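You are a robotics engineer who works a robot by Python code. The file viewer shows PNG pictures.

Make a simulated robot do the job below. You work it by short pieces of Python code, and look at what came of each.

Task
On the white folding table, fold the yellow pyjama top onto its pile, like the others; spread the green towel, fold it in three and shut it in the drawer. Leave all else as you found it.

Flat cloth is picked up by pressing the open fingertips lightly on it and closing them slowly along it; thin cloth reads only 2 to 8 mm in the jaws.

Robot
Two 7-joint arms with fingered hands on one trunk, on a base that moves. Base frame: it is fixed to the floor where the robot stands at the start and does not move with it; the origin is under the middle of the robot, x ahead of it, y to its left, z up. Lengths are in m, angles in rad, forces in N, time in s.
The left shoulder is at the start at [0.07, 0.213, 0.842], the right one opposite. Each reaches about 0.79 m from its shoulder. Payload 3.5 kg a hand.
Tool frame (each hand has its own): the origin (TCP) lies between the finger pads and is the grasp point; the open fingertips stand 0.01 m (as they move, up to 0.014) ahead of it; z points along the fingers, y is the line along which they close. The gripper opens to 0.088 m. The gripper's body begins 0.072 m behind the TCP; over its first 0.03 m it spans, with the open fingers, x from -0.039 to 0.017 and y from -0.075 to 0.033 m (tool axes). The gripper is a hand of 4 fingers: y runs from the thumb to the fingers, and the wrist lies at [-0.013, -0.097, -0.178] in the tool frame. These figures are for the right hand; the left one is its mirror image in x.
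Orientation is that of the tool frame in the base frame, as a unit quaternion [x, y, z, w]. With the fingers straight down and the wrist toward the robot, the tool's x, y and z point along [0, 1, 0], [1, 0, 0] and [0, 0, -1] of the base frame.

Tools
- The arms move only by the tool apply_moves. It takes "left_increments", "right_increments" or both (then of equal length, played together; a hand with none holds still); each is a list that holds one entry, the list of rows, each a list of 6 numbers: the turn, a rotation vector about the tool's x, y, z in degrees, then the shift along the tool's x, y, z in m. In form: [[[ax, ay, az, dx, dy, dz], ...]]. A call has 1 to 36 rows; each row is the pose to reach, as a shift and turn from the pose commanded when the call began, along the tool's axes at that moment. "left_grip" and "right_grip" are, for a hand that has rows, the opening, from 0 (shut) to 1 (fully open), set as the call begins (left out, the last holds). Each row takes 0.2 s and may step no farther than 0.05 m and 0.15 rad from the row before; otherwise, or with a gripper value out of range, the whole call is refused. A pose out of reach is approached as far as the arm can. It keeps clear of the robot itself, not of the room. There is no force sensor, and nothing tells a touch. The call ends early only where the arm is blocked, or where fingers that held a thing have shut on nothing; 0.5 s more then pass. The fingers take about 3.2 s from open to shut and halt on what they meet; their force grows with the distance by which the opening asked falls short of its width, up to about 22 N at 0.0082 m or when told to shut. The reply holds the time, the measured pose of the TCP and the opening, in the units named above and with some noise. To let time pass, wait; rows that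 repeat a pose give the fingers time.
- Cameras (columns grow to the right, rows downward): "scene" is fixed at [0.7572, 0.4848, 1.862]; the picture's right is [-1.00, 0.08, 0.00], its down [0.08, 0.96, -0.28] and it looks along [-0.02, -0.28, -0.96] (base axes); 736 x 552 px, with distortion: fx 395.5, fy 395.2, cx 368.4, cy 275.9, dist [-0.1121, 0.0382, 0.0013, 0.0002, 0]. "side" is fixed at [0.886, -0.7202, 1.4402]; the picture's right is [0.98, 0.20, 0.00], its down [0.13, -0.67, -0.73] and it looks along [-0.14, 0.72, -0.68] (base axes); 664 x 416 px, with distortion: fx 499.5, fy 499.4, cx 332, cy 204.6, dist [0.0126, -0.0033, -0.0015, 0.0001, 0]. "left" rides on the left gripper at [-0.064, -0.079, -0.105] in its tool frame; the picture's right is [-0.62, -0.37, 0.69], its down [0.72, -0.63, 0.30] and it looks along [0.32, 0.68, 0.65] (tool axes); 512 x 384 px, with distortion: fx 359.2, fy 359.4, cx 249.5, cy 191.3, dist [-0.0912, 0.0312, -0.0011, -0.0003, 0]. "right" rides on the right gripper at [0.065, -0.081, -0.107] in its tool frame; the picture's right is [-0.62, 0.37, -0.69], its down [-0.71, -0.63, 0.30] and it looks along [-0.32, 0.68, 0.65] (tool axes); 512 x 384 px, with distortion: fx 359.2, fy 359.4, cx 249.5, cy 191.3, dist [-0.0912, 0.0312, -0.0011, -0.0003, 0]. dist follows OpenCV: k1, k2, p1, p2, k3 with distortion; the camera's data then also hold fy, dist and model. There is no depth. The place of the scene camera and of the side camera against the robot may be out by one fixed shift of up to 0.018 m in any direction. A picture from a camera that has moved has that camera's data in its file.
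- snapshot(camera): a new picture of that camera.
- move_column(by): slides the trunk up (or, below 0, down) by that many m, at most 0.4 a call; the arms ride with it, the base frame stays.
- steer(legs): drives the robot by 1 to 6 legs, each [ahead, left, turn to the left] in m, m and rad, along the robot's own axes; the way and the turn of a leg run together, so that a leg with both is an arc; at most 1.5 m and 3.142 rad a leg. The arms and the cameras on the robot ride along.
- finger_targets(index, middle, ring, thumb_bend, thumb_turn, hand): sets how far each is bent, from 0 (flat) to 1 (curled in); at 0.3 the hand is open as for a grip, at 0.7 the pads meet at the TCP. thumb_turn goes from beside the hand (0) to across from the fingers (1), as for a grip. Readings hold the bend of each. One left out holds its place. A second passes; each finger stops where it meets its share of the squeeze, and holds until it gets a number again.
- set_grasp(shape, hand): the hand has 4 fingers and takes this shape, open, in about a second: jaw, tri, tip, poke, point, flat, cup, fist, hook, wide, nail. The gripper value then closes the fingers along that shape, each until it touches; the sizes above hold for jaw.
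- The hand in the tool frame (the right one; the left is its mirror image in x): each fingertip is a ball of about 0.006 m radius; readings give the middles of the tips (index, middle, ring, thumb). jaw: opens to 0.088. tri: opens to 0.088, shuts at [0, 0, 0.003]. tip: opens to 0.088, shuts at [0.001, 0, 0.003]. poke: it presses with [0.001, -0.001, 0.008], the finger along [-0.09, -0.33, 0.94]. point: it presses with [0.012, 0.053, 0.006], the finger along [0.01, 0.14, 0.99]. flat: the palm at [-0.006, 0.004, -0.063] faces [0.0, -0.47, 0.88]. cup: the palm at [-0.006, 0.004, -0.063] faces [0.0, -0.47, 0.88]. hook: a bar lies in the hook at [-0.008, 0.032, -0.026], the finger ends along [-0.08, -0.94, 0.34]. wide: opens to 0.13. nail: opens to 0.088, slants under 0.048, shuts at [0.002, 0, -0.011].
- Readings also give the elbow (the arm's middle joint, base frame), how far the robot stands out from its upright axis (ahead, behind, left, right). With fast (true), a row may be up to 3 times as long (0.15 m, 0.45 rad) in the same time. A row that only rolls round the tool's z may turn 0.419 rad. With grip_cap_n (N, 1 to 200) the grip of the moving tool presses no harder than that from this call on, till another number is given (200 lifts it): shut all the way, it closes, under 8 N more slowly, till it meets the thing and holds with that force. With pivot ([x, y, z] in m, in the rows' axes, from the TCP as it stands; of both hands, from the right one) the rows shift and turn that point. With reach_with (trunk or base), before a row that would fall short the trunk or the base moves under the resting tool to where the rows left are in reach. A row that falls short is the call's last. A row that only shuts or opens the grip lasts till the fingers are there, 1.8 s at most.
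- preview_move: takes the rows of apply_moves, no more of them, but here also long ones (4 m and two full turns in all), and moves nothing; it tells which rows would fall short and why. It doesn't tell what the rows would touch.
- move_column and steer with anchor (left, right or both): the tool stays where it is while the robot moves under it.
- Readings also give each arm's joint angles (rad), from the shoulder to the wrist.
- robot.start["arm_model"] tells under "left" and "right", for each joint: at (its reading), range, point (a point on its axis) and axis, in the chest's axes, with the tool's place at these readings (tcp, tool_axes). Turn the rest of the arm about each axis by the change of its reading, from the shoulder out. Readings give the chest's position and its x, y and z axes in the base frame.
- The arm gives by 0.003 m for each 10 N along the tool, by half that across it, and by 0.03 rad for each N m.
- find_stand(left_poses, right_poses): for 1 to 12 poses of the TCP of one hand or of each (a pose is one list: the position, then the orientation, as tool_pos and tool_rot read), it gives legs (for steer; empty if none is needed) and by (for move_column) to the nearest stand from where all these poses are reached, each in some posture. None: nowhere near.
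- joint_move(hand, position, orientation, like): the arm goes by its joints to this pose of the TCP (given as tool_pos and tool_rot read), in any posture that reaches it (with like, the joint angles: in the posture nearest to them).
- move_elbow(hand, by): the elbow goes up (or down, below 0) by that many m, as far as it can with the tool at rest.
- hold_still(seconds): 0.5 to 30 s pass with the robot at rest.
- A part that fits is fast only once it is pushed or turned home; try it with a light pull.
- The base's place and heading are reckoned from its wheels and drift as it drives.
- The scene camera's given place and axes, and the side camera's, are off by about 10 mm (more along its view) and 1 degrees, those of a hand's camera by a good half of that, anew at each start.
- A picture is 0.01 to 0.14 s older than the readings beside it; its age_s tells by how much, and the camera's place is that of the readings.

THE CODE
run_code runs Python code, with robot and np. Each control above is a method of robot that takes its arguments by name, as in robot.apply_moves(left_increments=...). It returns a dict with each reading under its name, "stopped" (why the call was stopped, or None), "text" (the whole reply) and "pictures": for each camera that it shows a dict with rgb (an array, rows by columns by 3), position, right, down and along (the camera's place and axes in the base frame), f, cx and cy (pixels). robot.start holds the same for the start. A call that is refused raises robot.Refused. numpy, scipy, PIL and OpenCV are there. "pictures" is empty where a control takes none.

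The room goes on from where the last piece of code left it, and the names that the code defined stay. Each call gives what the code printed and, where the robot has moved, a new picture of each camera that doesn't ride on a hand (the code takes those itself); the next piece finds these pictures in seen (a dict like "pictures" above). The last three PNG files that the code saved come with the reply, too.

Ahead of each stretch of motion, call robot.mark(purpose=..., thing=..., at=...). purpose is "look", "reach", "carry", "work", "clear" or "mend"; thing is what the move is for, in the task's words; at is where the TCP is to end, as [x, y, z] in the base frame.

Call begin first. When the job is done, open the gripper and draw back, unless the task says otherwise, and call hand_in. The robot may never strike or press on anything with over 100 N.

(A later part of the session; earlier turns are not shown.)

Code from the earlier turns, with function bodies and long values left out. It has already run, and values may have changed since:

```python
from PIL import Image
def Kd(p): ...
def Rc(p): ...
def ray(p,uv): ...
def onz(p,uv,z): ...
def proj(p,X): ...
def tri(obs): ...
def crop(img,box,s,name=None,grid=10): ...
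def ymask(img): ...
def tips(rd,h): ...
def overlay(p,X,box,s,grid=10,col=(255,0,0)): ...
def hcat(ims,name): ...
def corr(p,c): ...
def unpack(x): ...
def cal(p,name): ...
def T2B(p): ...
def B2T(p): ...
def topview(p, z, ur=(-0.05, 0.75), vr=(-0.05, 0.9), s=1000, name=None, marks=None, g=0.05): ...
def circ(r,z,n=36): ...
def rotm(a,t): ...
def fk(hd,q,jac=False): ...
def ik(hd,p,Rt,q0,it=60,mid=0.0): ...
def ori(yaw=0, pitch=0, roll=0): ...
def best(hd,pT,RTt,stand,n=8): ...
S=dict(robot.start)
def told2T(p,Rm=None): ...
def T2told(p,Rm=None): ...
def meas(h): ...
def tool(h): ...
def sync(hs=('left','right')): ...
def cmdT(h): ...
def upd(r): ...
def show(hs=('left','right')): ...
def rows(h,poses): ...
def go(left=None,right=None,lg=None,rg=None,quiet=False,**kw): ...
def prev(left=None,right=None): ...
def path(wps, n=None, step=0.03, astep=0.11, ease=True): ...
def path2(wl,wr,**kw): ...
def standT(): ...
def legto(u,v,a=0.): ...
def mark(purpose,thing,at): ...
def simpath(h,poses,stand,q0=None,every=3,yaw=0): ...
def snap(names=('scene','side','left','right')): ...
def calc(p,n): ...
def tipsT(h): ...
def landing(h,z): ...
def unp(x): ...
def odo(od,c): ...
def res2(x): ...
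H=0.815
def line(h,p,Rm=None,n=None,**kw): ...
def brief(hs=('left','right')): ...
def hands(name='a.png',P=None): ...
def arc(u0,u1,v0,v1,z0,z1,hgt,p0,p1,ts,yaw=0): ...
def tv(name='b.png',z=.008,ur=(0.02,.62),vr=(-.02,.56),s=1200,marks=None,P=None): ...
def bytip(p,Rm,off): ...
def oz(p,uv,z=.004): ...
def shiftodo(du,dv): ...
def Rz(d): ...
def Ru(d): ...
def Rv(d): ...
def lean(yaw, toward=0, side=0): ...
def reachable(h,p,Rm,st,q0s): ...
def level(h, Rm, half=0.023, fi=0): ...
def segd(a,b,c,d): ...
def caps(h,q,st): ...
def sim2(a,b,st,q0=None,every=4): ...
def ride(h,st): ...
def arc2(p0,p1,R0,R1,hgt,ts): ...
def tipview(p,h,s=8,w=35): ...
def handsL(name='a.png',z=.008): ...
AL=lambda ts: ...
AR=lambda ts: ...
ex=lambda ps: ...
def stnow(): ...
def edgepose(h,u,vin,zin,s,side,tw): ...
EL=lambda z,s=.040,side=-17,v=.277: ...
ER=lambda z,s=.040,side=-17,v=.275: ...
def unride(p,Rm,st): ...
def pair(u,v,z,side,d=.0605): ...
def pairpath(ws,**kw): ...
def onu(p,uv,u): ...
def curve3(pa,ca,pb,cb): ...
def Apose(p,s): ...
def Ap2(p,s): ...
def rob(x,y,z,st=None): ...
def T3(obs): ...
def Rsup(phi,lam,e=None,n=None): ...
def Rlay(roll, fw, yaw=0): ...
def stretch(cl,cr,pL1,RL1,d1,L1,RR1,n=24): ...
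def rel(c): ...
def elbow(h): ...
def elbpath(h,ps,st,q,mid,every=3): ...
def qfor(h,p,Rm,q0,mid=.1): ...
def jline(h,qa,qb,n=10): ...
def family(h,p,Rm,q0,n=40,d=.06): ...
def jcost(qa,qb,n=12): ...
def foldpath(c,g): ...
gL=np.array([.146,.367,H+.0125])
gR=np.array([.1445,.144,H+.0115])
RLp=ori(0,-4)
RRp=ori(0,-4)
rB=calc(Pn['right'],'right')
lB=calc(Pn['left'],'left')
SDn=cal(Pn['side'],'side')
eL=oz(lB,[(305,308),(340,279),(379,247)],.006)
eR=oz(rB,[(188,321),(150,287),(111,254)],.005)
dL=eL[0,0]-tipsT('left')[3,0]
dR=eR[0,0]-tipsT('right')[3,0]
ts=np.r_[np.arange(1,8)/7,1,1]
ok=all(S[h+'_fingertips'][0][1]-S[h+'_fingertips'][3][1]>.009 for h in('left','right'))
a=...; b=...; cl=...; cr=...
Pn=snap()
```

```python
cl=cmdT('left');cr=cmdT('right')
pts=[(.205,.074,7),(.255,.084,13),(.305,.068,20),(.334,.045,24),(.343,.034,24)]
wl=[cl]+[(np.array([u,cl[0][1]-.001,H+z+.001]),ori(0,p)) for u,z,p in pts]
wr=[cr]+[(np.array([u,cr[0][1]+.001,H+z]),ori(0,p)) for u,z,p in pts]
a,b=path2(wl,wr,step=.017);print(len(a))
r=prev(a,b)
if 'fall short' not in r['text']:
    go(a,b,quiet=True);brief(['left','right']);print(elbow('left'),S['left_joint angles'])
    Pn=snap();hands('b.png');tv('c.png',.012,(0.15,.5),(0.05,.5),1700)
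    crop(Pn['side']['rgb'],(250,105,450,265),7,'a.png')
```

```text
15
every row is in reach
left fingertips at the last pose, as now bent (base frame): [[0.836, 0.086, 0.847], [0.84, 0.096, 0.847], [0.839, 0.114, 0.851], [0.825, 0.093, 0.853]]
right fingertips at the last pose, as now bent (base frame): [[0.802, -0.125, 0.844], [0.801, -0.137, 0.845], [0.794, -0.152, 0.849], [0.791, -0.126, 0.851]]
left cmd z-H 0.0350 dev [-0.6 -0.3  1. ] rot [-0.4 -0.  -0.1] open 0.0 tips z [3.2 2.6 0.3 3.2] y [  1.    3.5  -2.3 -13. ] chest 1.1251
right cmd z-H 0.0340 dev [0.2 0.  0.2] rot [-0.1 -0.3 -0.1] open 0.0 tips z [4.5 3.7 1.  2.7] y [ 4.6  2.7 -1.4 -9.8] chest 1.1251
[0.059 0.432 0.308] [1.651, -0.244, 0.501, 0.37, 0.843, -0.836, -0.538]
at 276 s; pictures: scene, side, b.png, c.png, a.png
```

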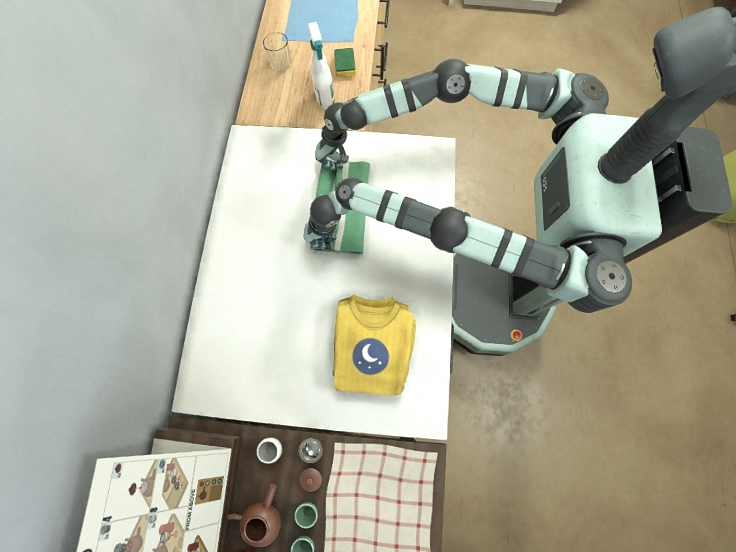

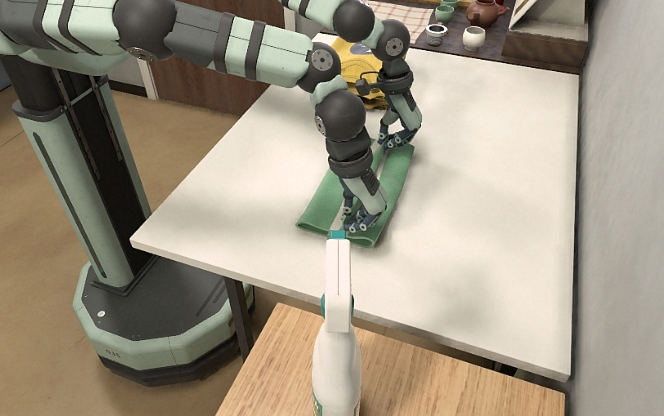

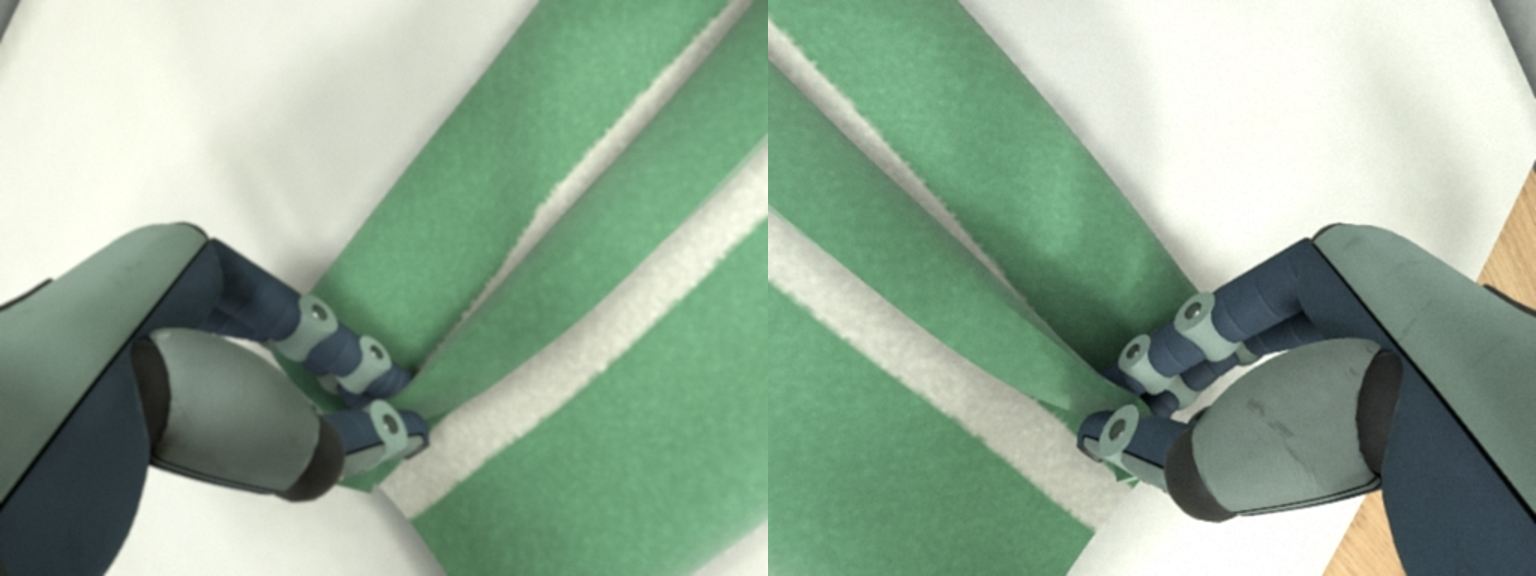

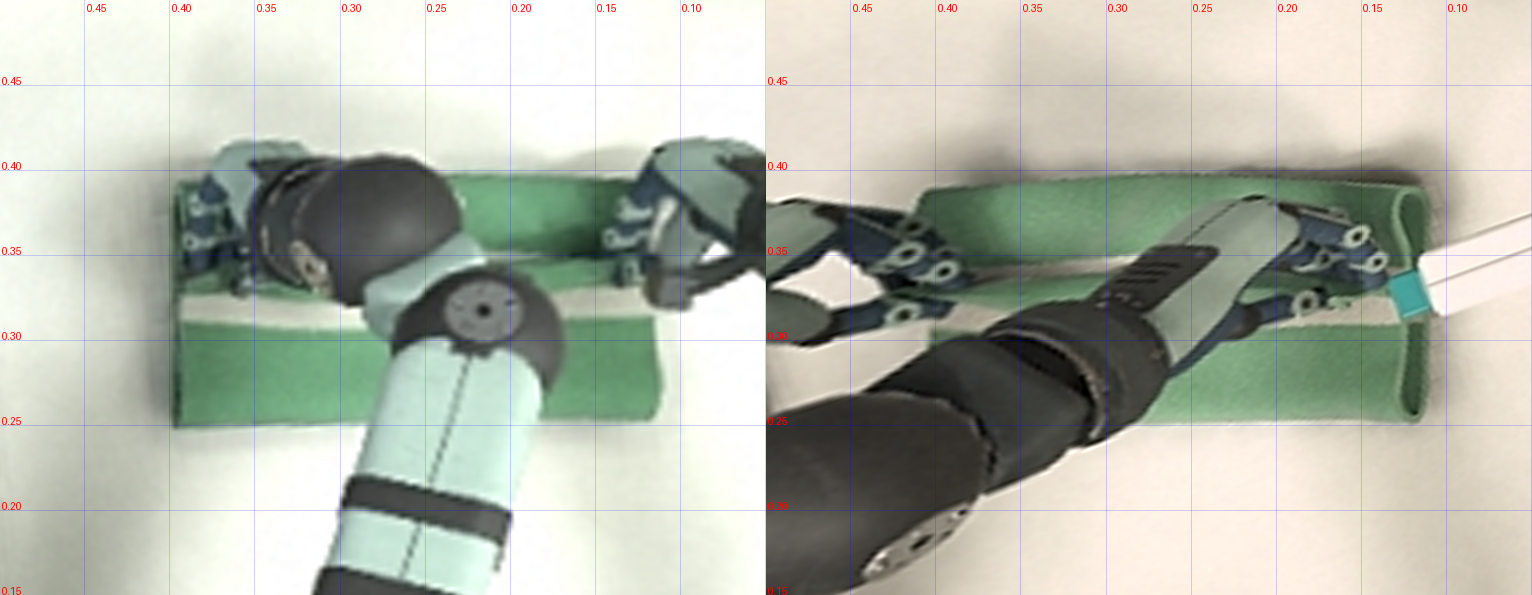

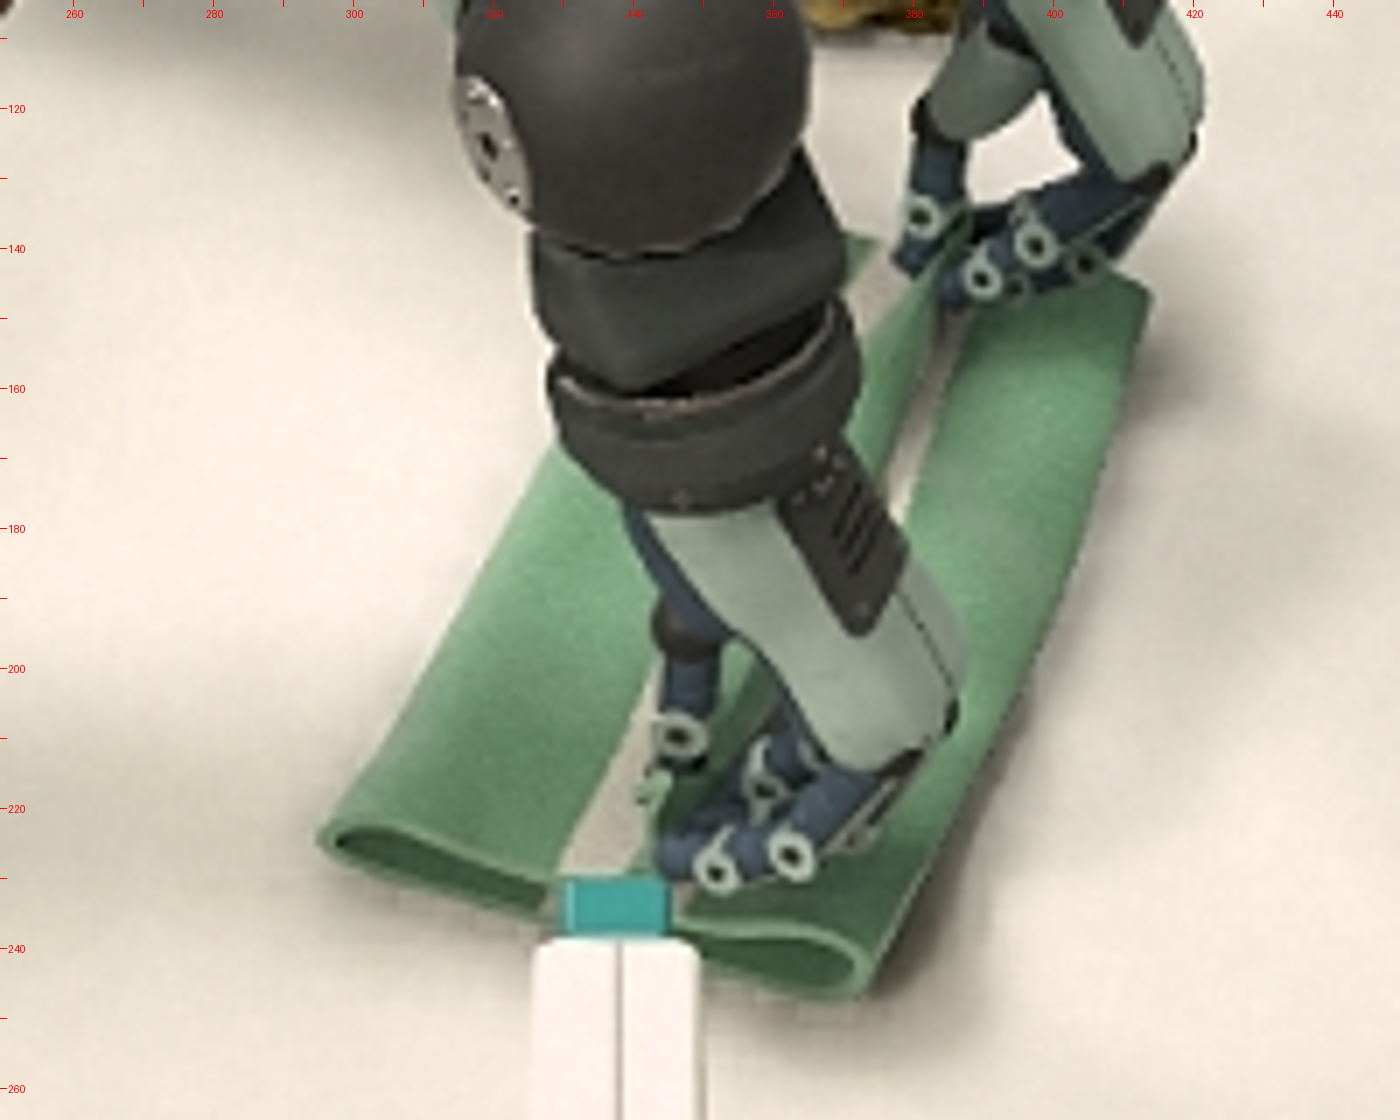

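```python
cl=cmdT('left');cr=cmdT('right')
mark('clear','green towel',(.35,.367,H+.10))
def rel2(c):
    return [(c[0]+np.array([.003,0,.018])*t,ori(0,24-4*t)) for t in np.arange(1,7)/6]+path([(c[0]+[.003,0,.018],ori(0,20)),(c[0]+[.010,0,.04],ori(0,14)),(c[0]+[.008,0,.07],ori(0,4))],n=5,ease=False)
a=rel2(cl);b=rel2(cr)
r=prev(a,b)
if 'fall short' not in r['text']:
    go(a,b,lg=.5,rg=.5,quiet=True);brief(['left','right'])
    Pn=snap();hands('b.png');tv('c.png',.015,(0.15,.5),(0.05,.5),1700)
    crop(Pn['side']['rgb'],(250,105,450,265),7,'a.png')
```

```text
every row is in reach
left fingertips at the last pose, as now bent (base frame): [[0.845, 0.085, 0.917], [0.849, 0.095, 0.917], [0.847, 0.113, 0.921], [0.832, 0.092, 0.918]]
right fingertips at the last pose, as now bent (base frame): [[0.812, -0.126, 0.915], [0.809, -0.139, 0.916], [0.802, -0.153, 0.918], [0.798, -0.127, 0.917]]
left cmd z-H 0.1050 dev [-0.5 -0.1  1.2] rot [-0.4  0.1  0.1] open 0.0438 tips z [ 3.   3.3 -0.2  2.5] y [ 28.6  28.   27.3 -28.9] chest 1.1263
right cmd z-H 0.1040 dev [-0.9 -0.8 -0.1] rot [0.3 0.1 0.1] open 0.0438 tips z [3.4 3.1 0.1 1.3] y [ 28.   27.7  27.8 -29.5] chest 1.1263
at 279 s; pictures: scene, side, b.png, c.png, a.png
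```

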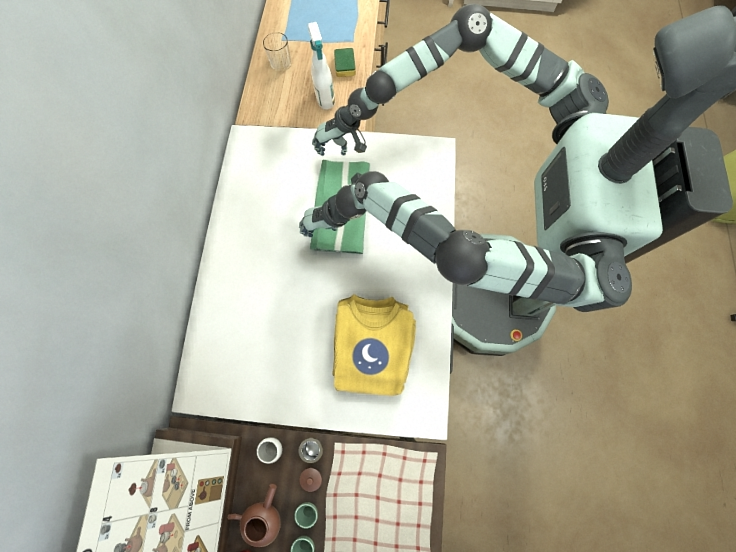

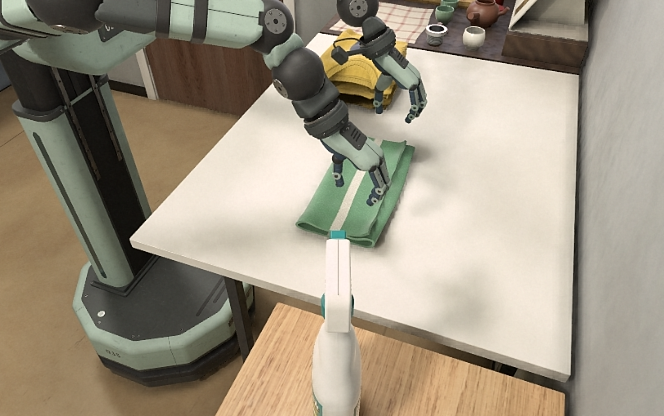

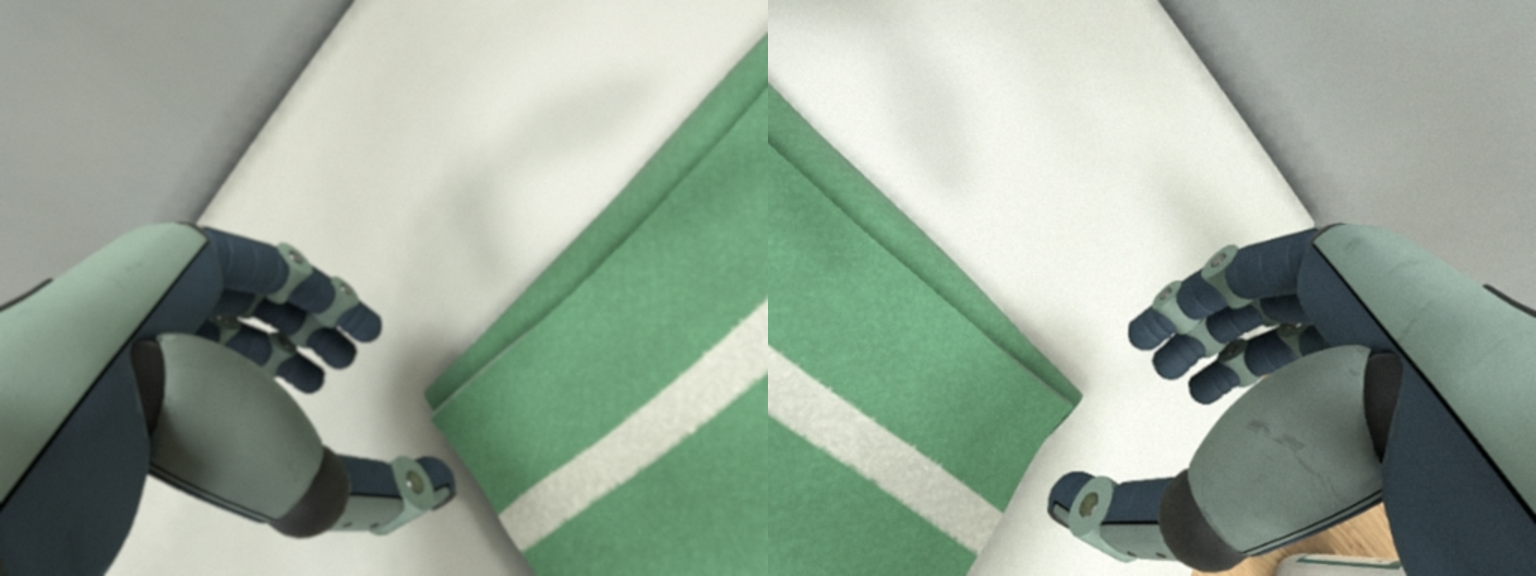

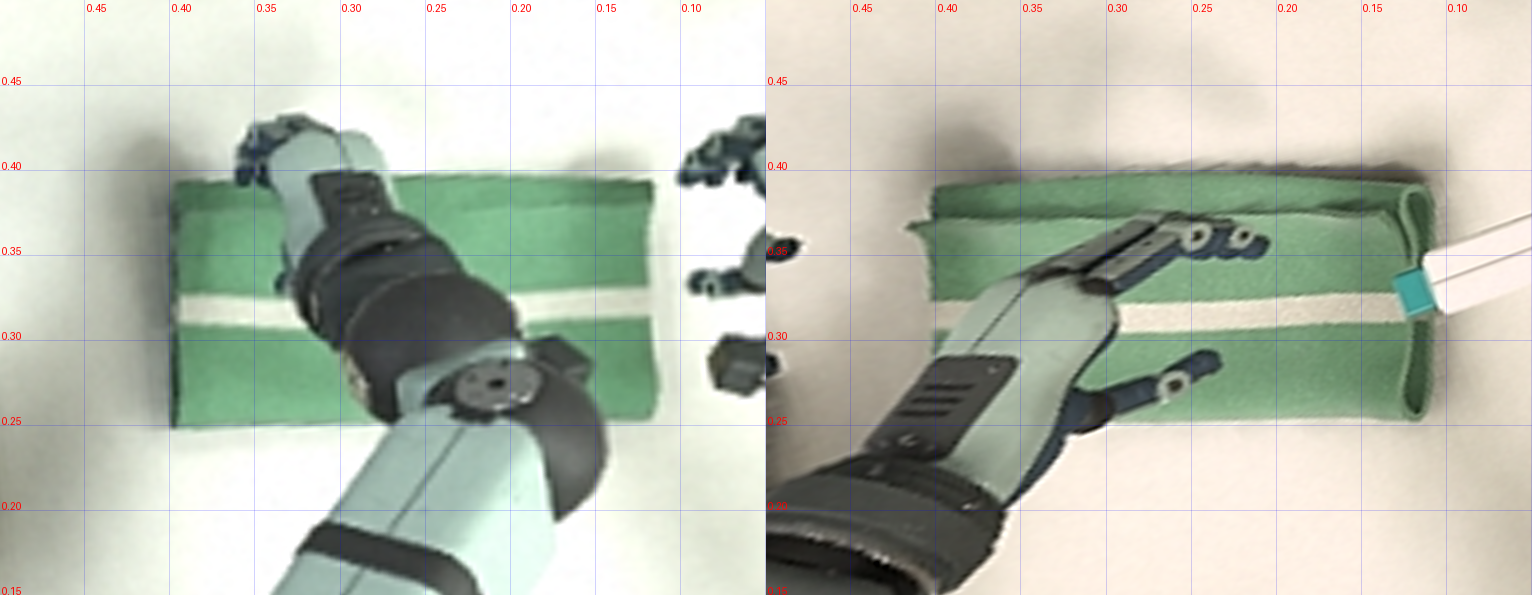

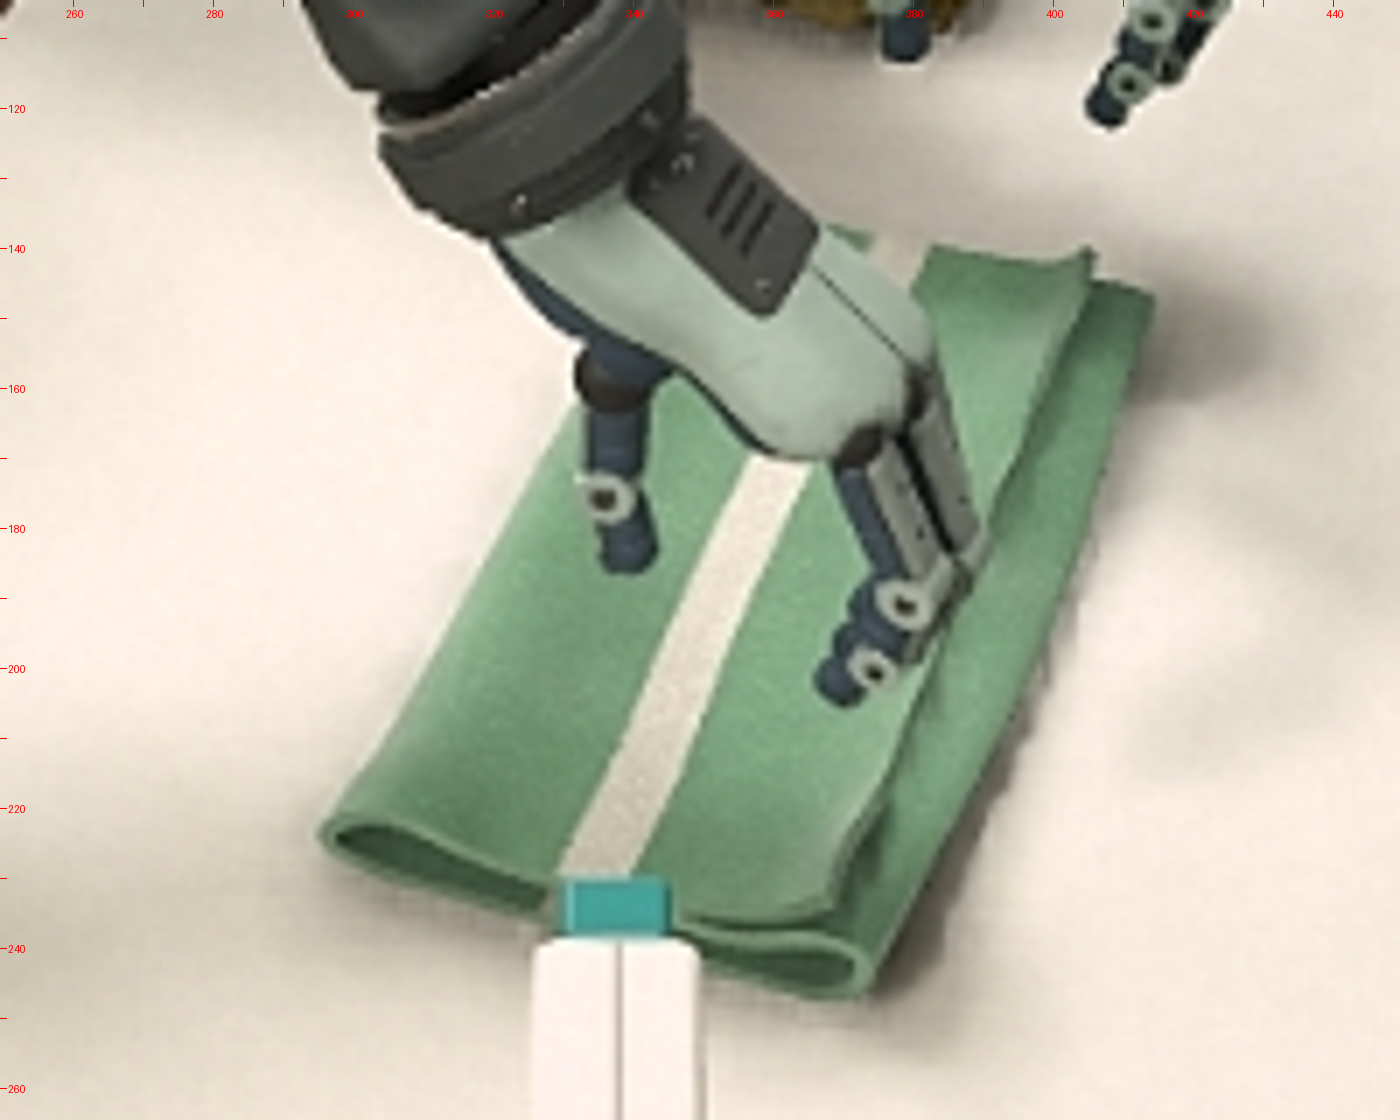

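```python
SCn=cal(Pn['scene'],'scene');SDn=cal(Pn['side'],'side')
print('start in table frame',B2T([0,0,0]))
for z in(0,.2,.4):print(z,B2T(onz(SCn,[(693,172),(697,215),(735,222),(735,150)],z)).round(2).tolist())
print({k:S[k] for k in S if 'out' in k or 'ahead' in k or 'stands' in k})
s0=robot.start['pictures']['scene']['rgb']
hcat([Image.fromarray(s0).resize((1104,828),Image.BICUBIC),crop(Pn['scene']['rgb'],(560,60,736,336),3)],'a.png')
hcat([Image.fromarray(robot.start['pictures'][k]['rgb']).resize((768,576),Image.BICUBIC) for k in('left','right')],'b.png')
Image.fromarray(robot.start['pictures']['side']['rgb']).resize((1328,832),Image.BICUBIC).save('c.png')
```

```text
start in table frame [-0.4658  0.1431  0.    ]
0 [[-1.51, -0.53, 0.0], [-1.49, -0.27, 0.0], [-1.7, -0.25, 0.0], [-1.79, -0.71, 0.0]]
0.2 [[-1.33, -0.39, 0.2], [-1.31, -0.16, 0.2], [-1.5, -0.14, 0.2], [-1.58, -0.55, 0.2]]
0.4 [[-1.14, -0.25, 0.4], [-1.12, -0.05, 0.4], [-1.29, -0.03, 0.4], [-1.36, -0.39, 0.4]]
{'stands out': [0.71, 0.26, 0.29, 0.37], "left joints allow a turn about the tool's z of": [1.396, -0.524], "right joints allow a turn about the tool's z of": [0.873, -1.396], 'left hand out of reach, approached as far as the arm can': 'row 1'}
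at 279 s; pictures: a.png, b.png, c.png
```

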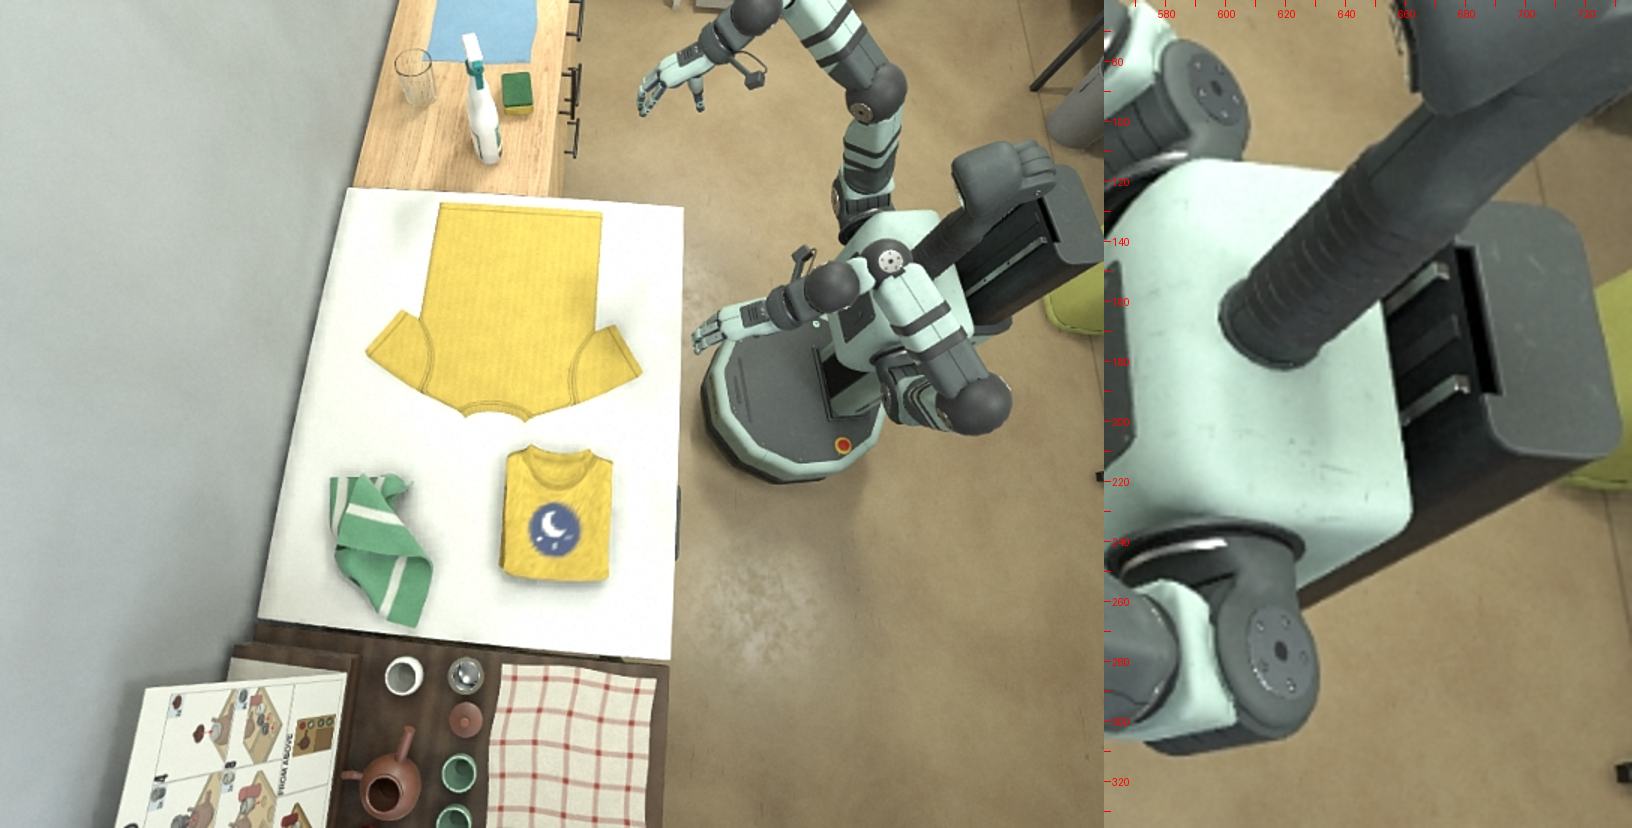

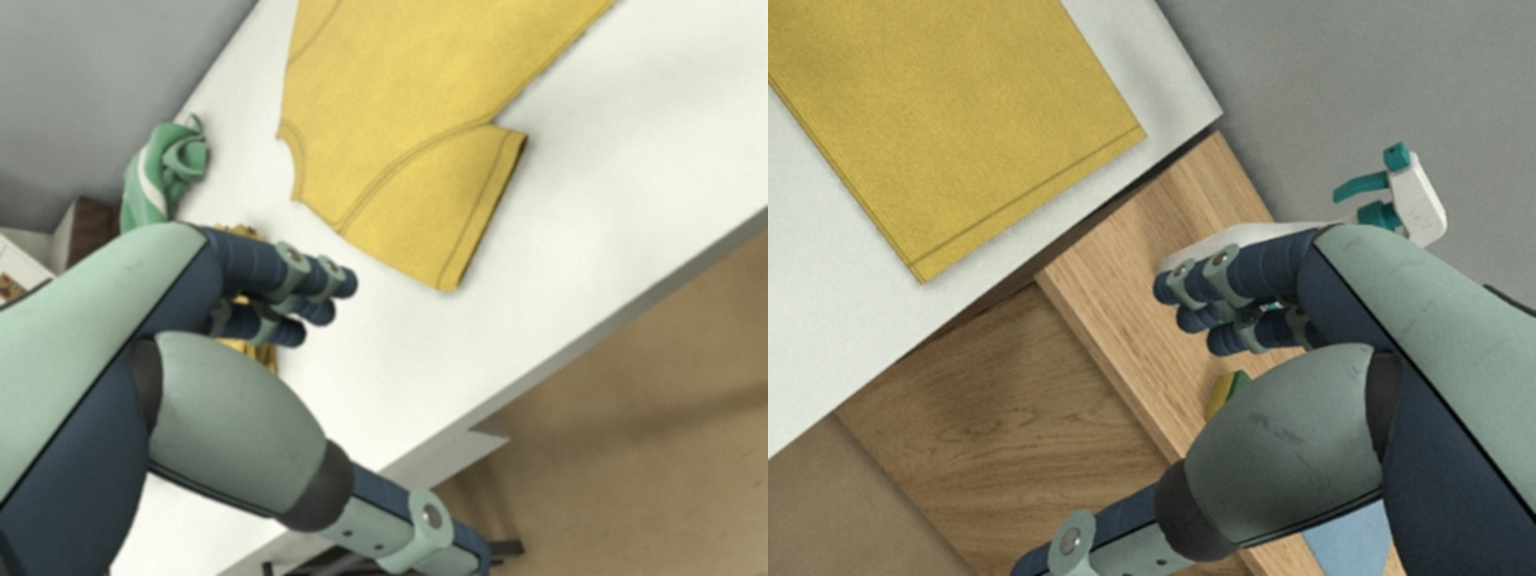

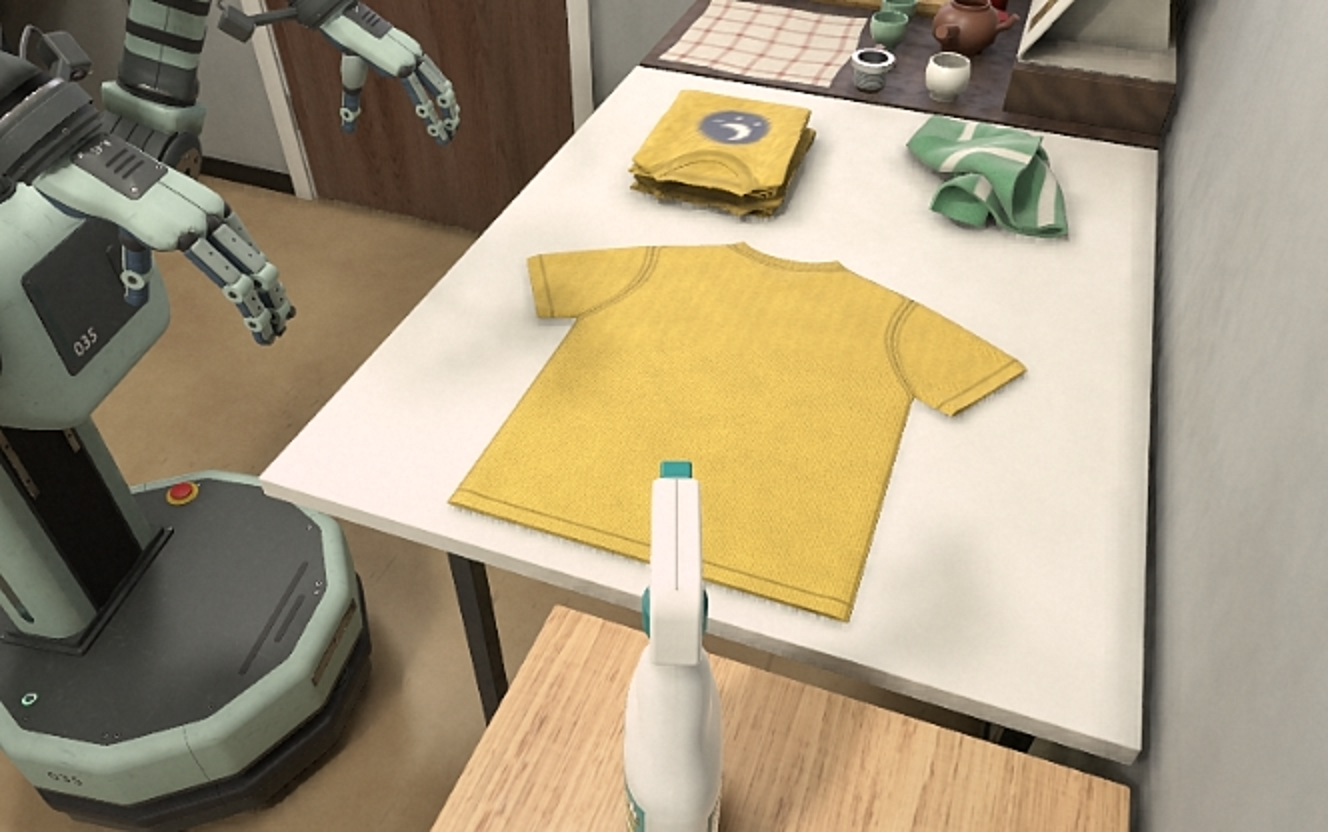

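```python
cl=cmdT('left');cr=cmdT('right')
Rs_=ori(0,-3)
sL=np.array([.263,.360,H+.0215]);sR=np.array([.266,.152,H+.0205])
a,b=path2([cl,(sL+[.012,0,.045],Rs_),(sL+[0,0,.015],Rs_),(sL,Rs_)],[cr,(sR+[.012,0,.045],Rs_),(sR+[0,0,.015],Rs_),(sR,Rs_)],step=.014)
print(len(a))
r=prev(a,b)
if 'fall short' not in r['text']:
    mark('reach','green towel, folded',sL)
    go(a,b,lg=.6,rg=.6,quiet=True);brief(['left','right']);print(tipsT('left')-[0,0,H],tipsT('right')-[0,0,H]);print(S['left_joint angles'],S['right_joint angles'])
    Pn=snap();hands('b.png');crop(Pn['side']['rgb'],(250,105,450,265),7,'a.png')
```

```text
12
every row is in reach
left fingertips at the last pose, as now bent (base frame): [[0.784, 0.087, 0.836], [0.786, 0.1, 0.835], [0.789, 0.114, 0.838], [0.729, 0.101, 0.832]]
right fingertips at the last pose, as now bent (base frame): [[0.753, -0.109, 0.834], [0.751, -0.123, 0.834], [0.748, -0.138, 0.837], [0.696, -0.104, 0.832]]
left cmd z-H 0.0215 dev [ 0.3 -0.7  0.8] rot [-0.1  0.1 -0.1] open 0.0533 tips z [3.5 2.4 0.5 2.5] y [ 30.8  31.9  32.2 -33.1] chest 1.1258
right cmd z-H 0.0205 dev [-1.3 -0.5  0.8] rot [0.1 0.2 0.1] open 0.0512 tips z [3.6 3.1 0.3 1.4] y [ 32.6  31.4  32.3 -32.8] chest 1.1258
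[[0.2942 0.3547 0.0204]
 [0.2953 0.3679 0.0215]
 [0.2955 0.3825 0.0234]
 [0.2304 0.3593 0.0181]] [[0.2974 0.1568 0.0193]
 [0.2962 0.1436 0.0197]
 [0.297  0.129  0.0225]
 [0.232  0.1511 0.0183]]
[1.895, 0.18, 0.897, 1.688, 0.862, 0.447, -0.099] [1.918, 0.497, 0.843, 1.81, 0.737, 0.489, -0.356]
at 283 s; pictures: scene, side, b.png, a.png
```

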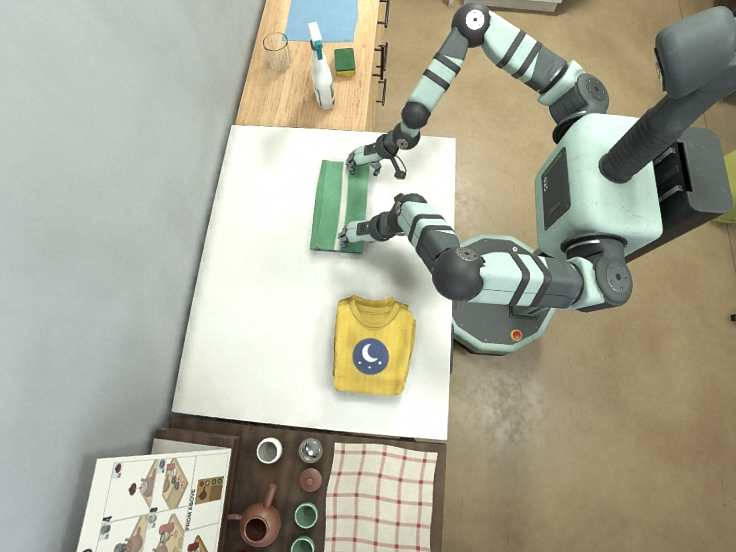

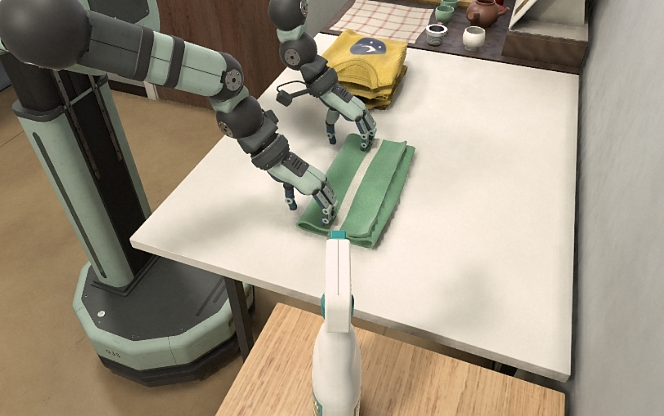

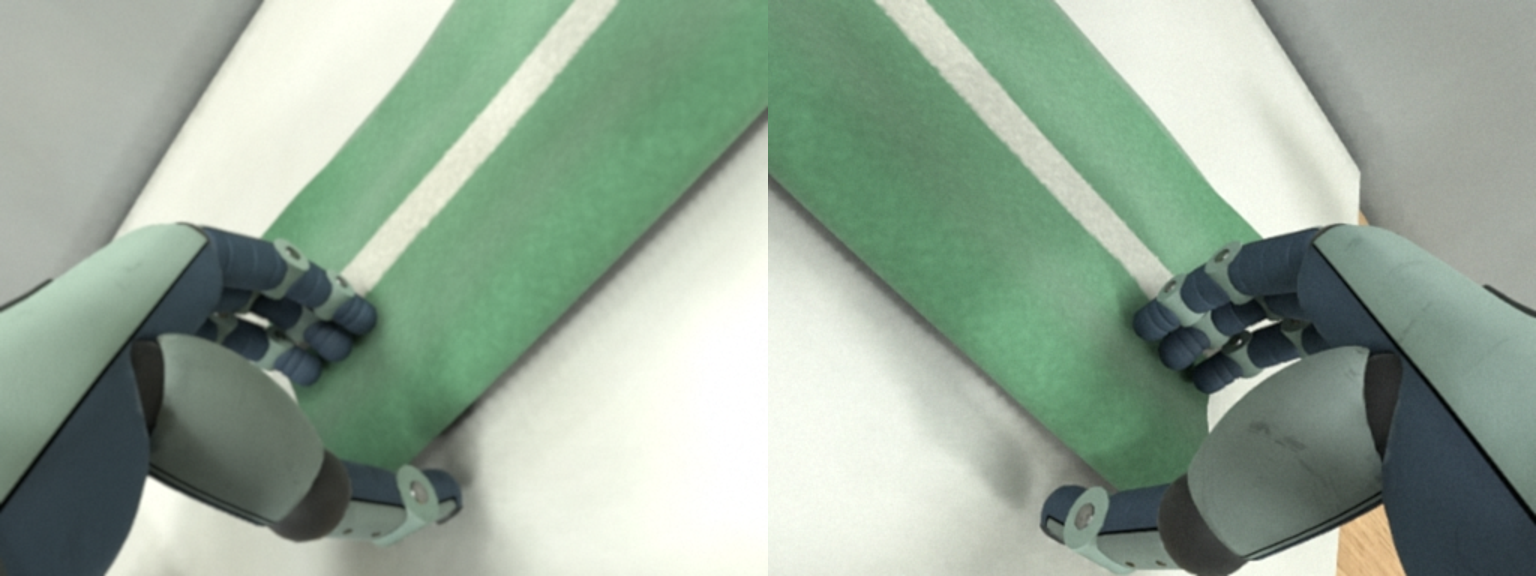

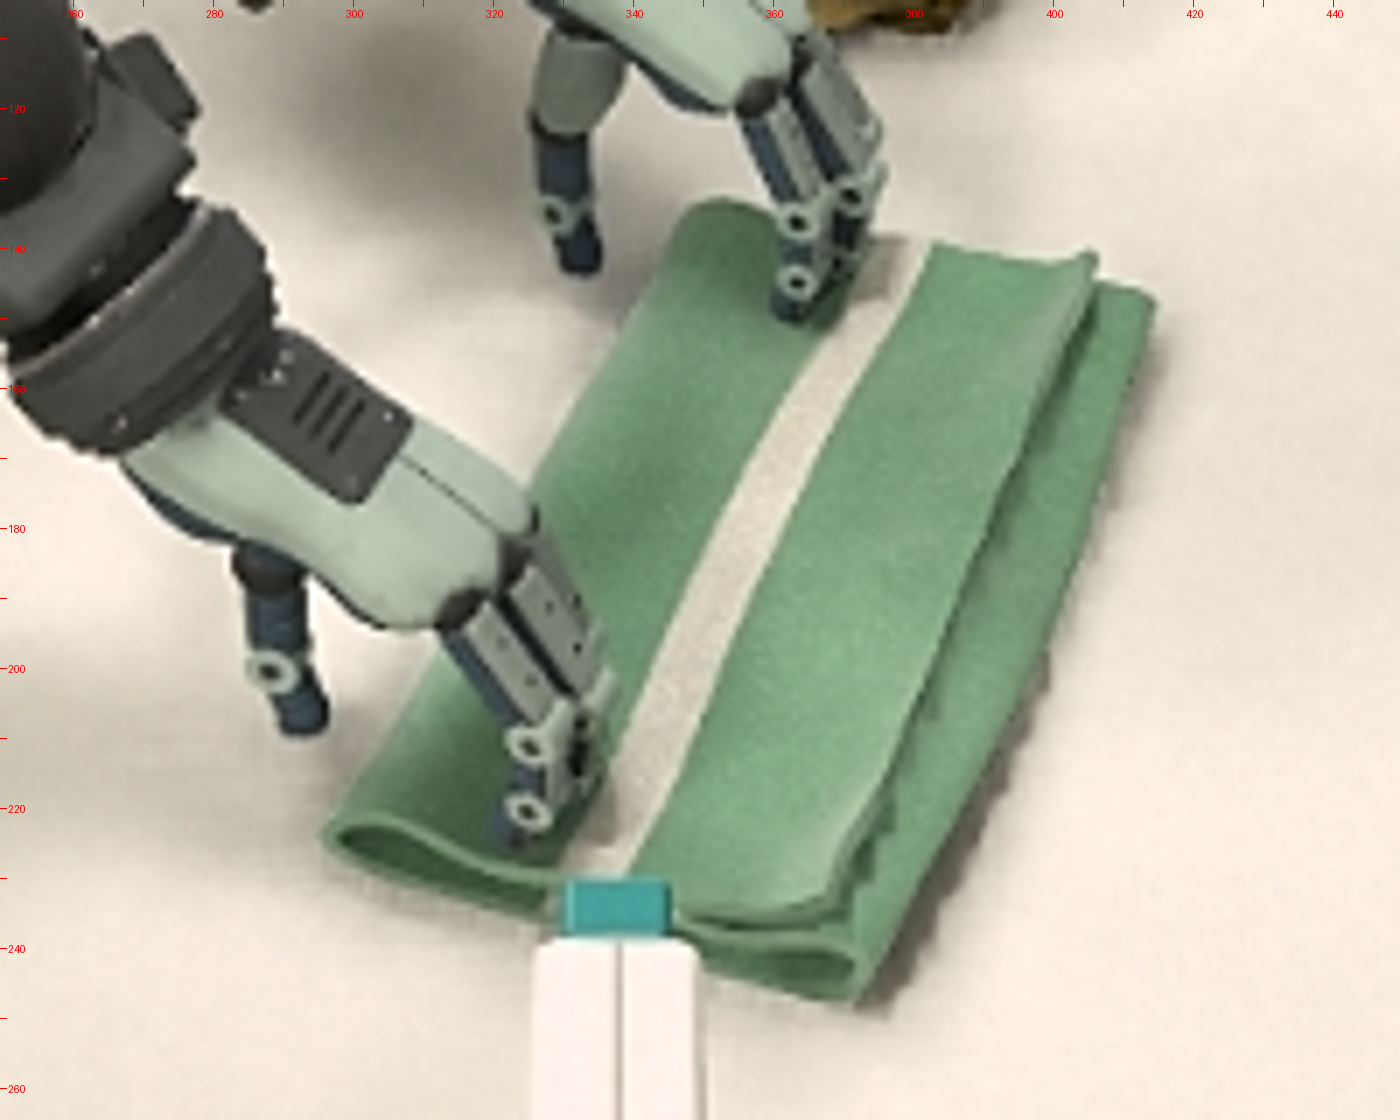

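```python
cl=cmdT('left');cr=cmdT('right')
sL=cl[0]+[0,0,-.003];sR=cr[0]+[0,0,-.003]
mark('carry','green towel, folded',(-.02,.36,H+.02))
a=[(sL+[0,0,.001],Rs_),(sL,Rs_)]+path([(sL,Rs_),(sL+[-.04,0,0],Rs_)],step=.011)
b=[(sR+[0,0,.001],Rs_),(sR,Rs_)]+path([(sR,Rs_),(sR+[-.04,0,0],Rs_)],step=.011)
go(a,b,quiet=True);brief(['left','right'])
Pn=snap();hands('b.png');crop(Pn['side']['rgb'],(230,105,430,265),7,'a.png')
```

```text
left cmd z-H 0.0185 dev [ 0.4 -0.2  1.7] rot [-0.1 -0.2 -0.1] open 0.0546 tips z [4.  4.  0.5 2.5] y [ 33.   31.9  32.2 -33.1] chest 1.1258
right cmd z-H 0.0175 dev [-0.1 -0.3  2. ] rot [ 0.1 -0.2  0.1] open 0.051 tips z [3.6 2.4 0.3 1.4] y [ 32.6  32.8  32.3 -32.8] chest 1.1258
at 285 s; pictures: scene, side, b.png, a.png
```

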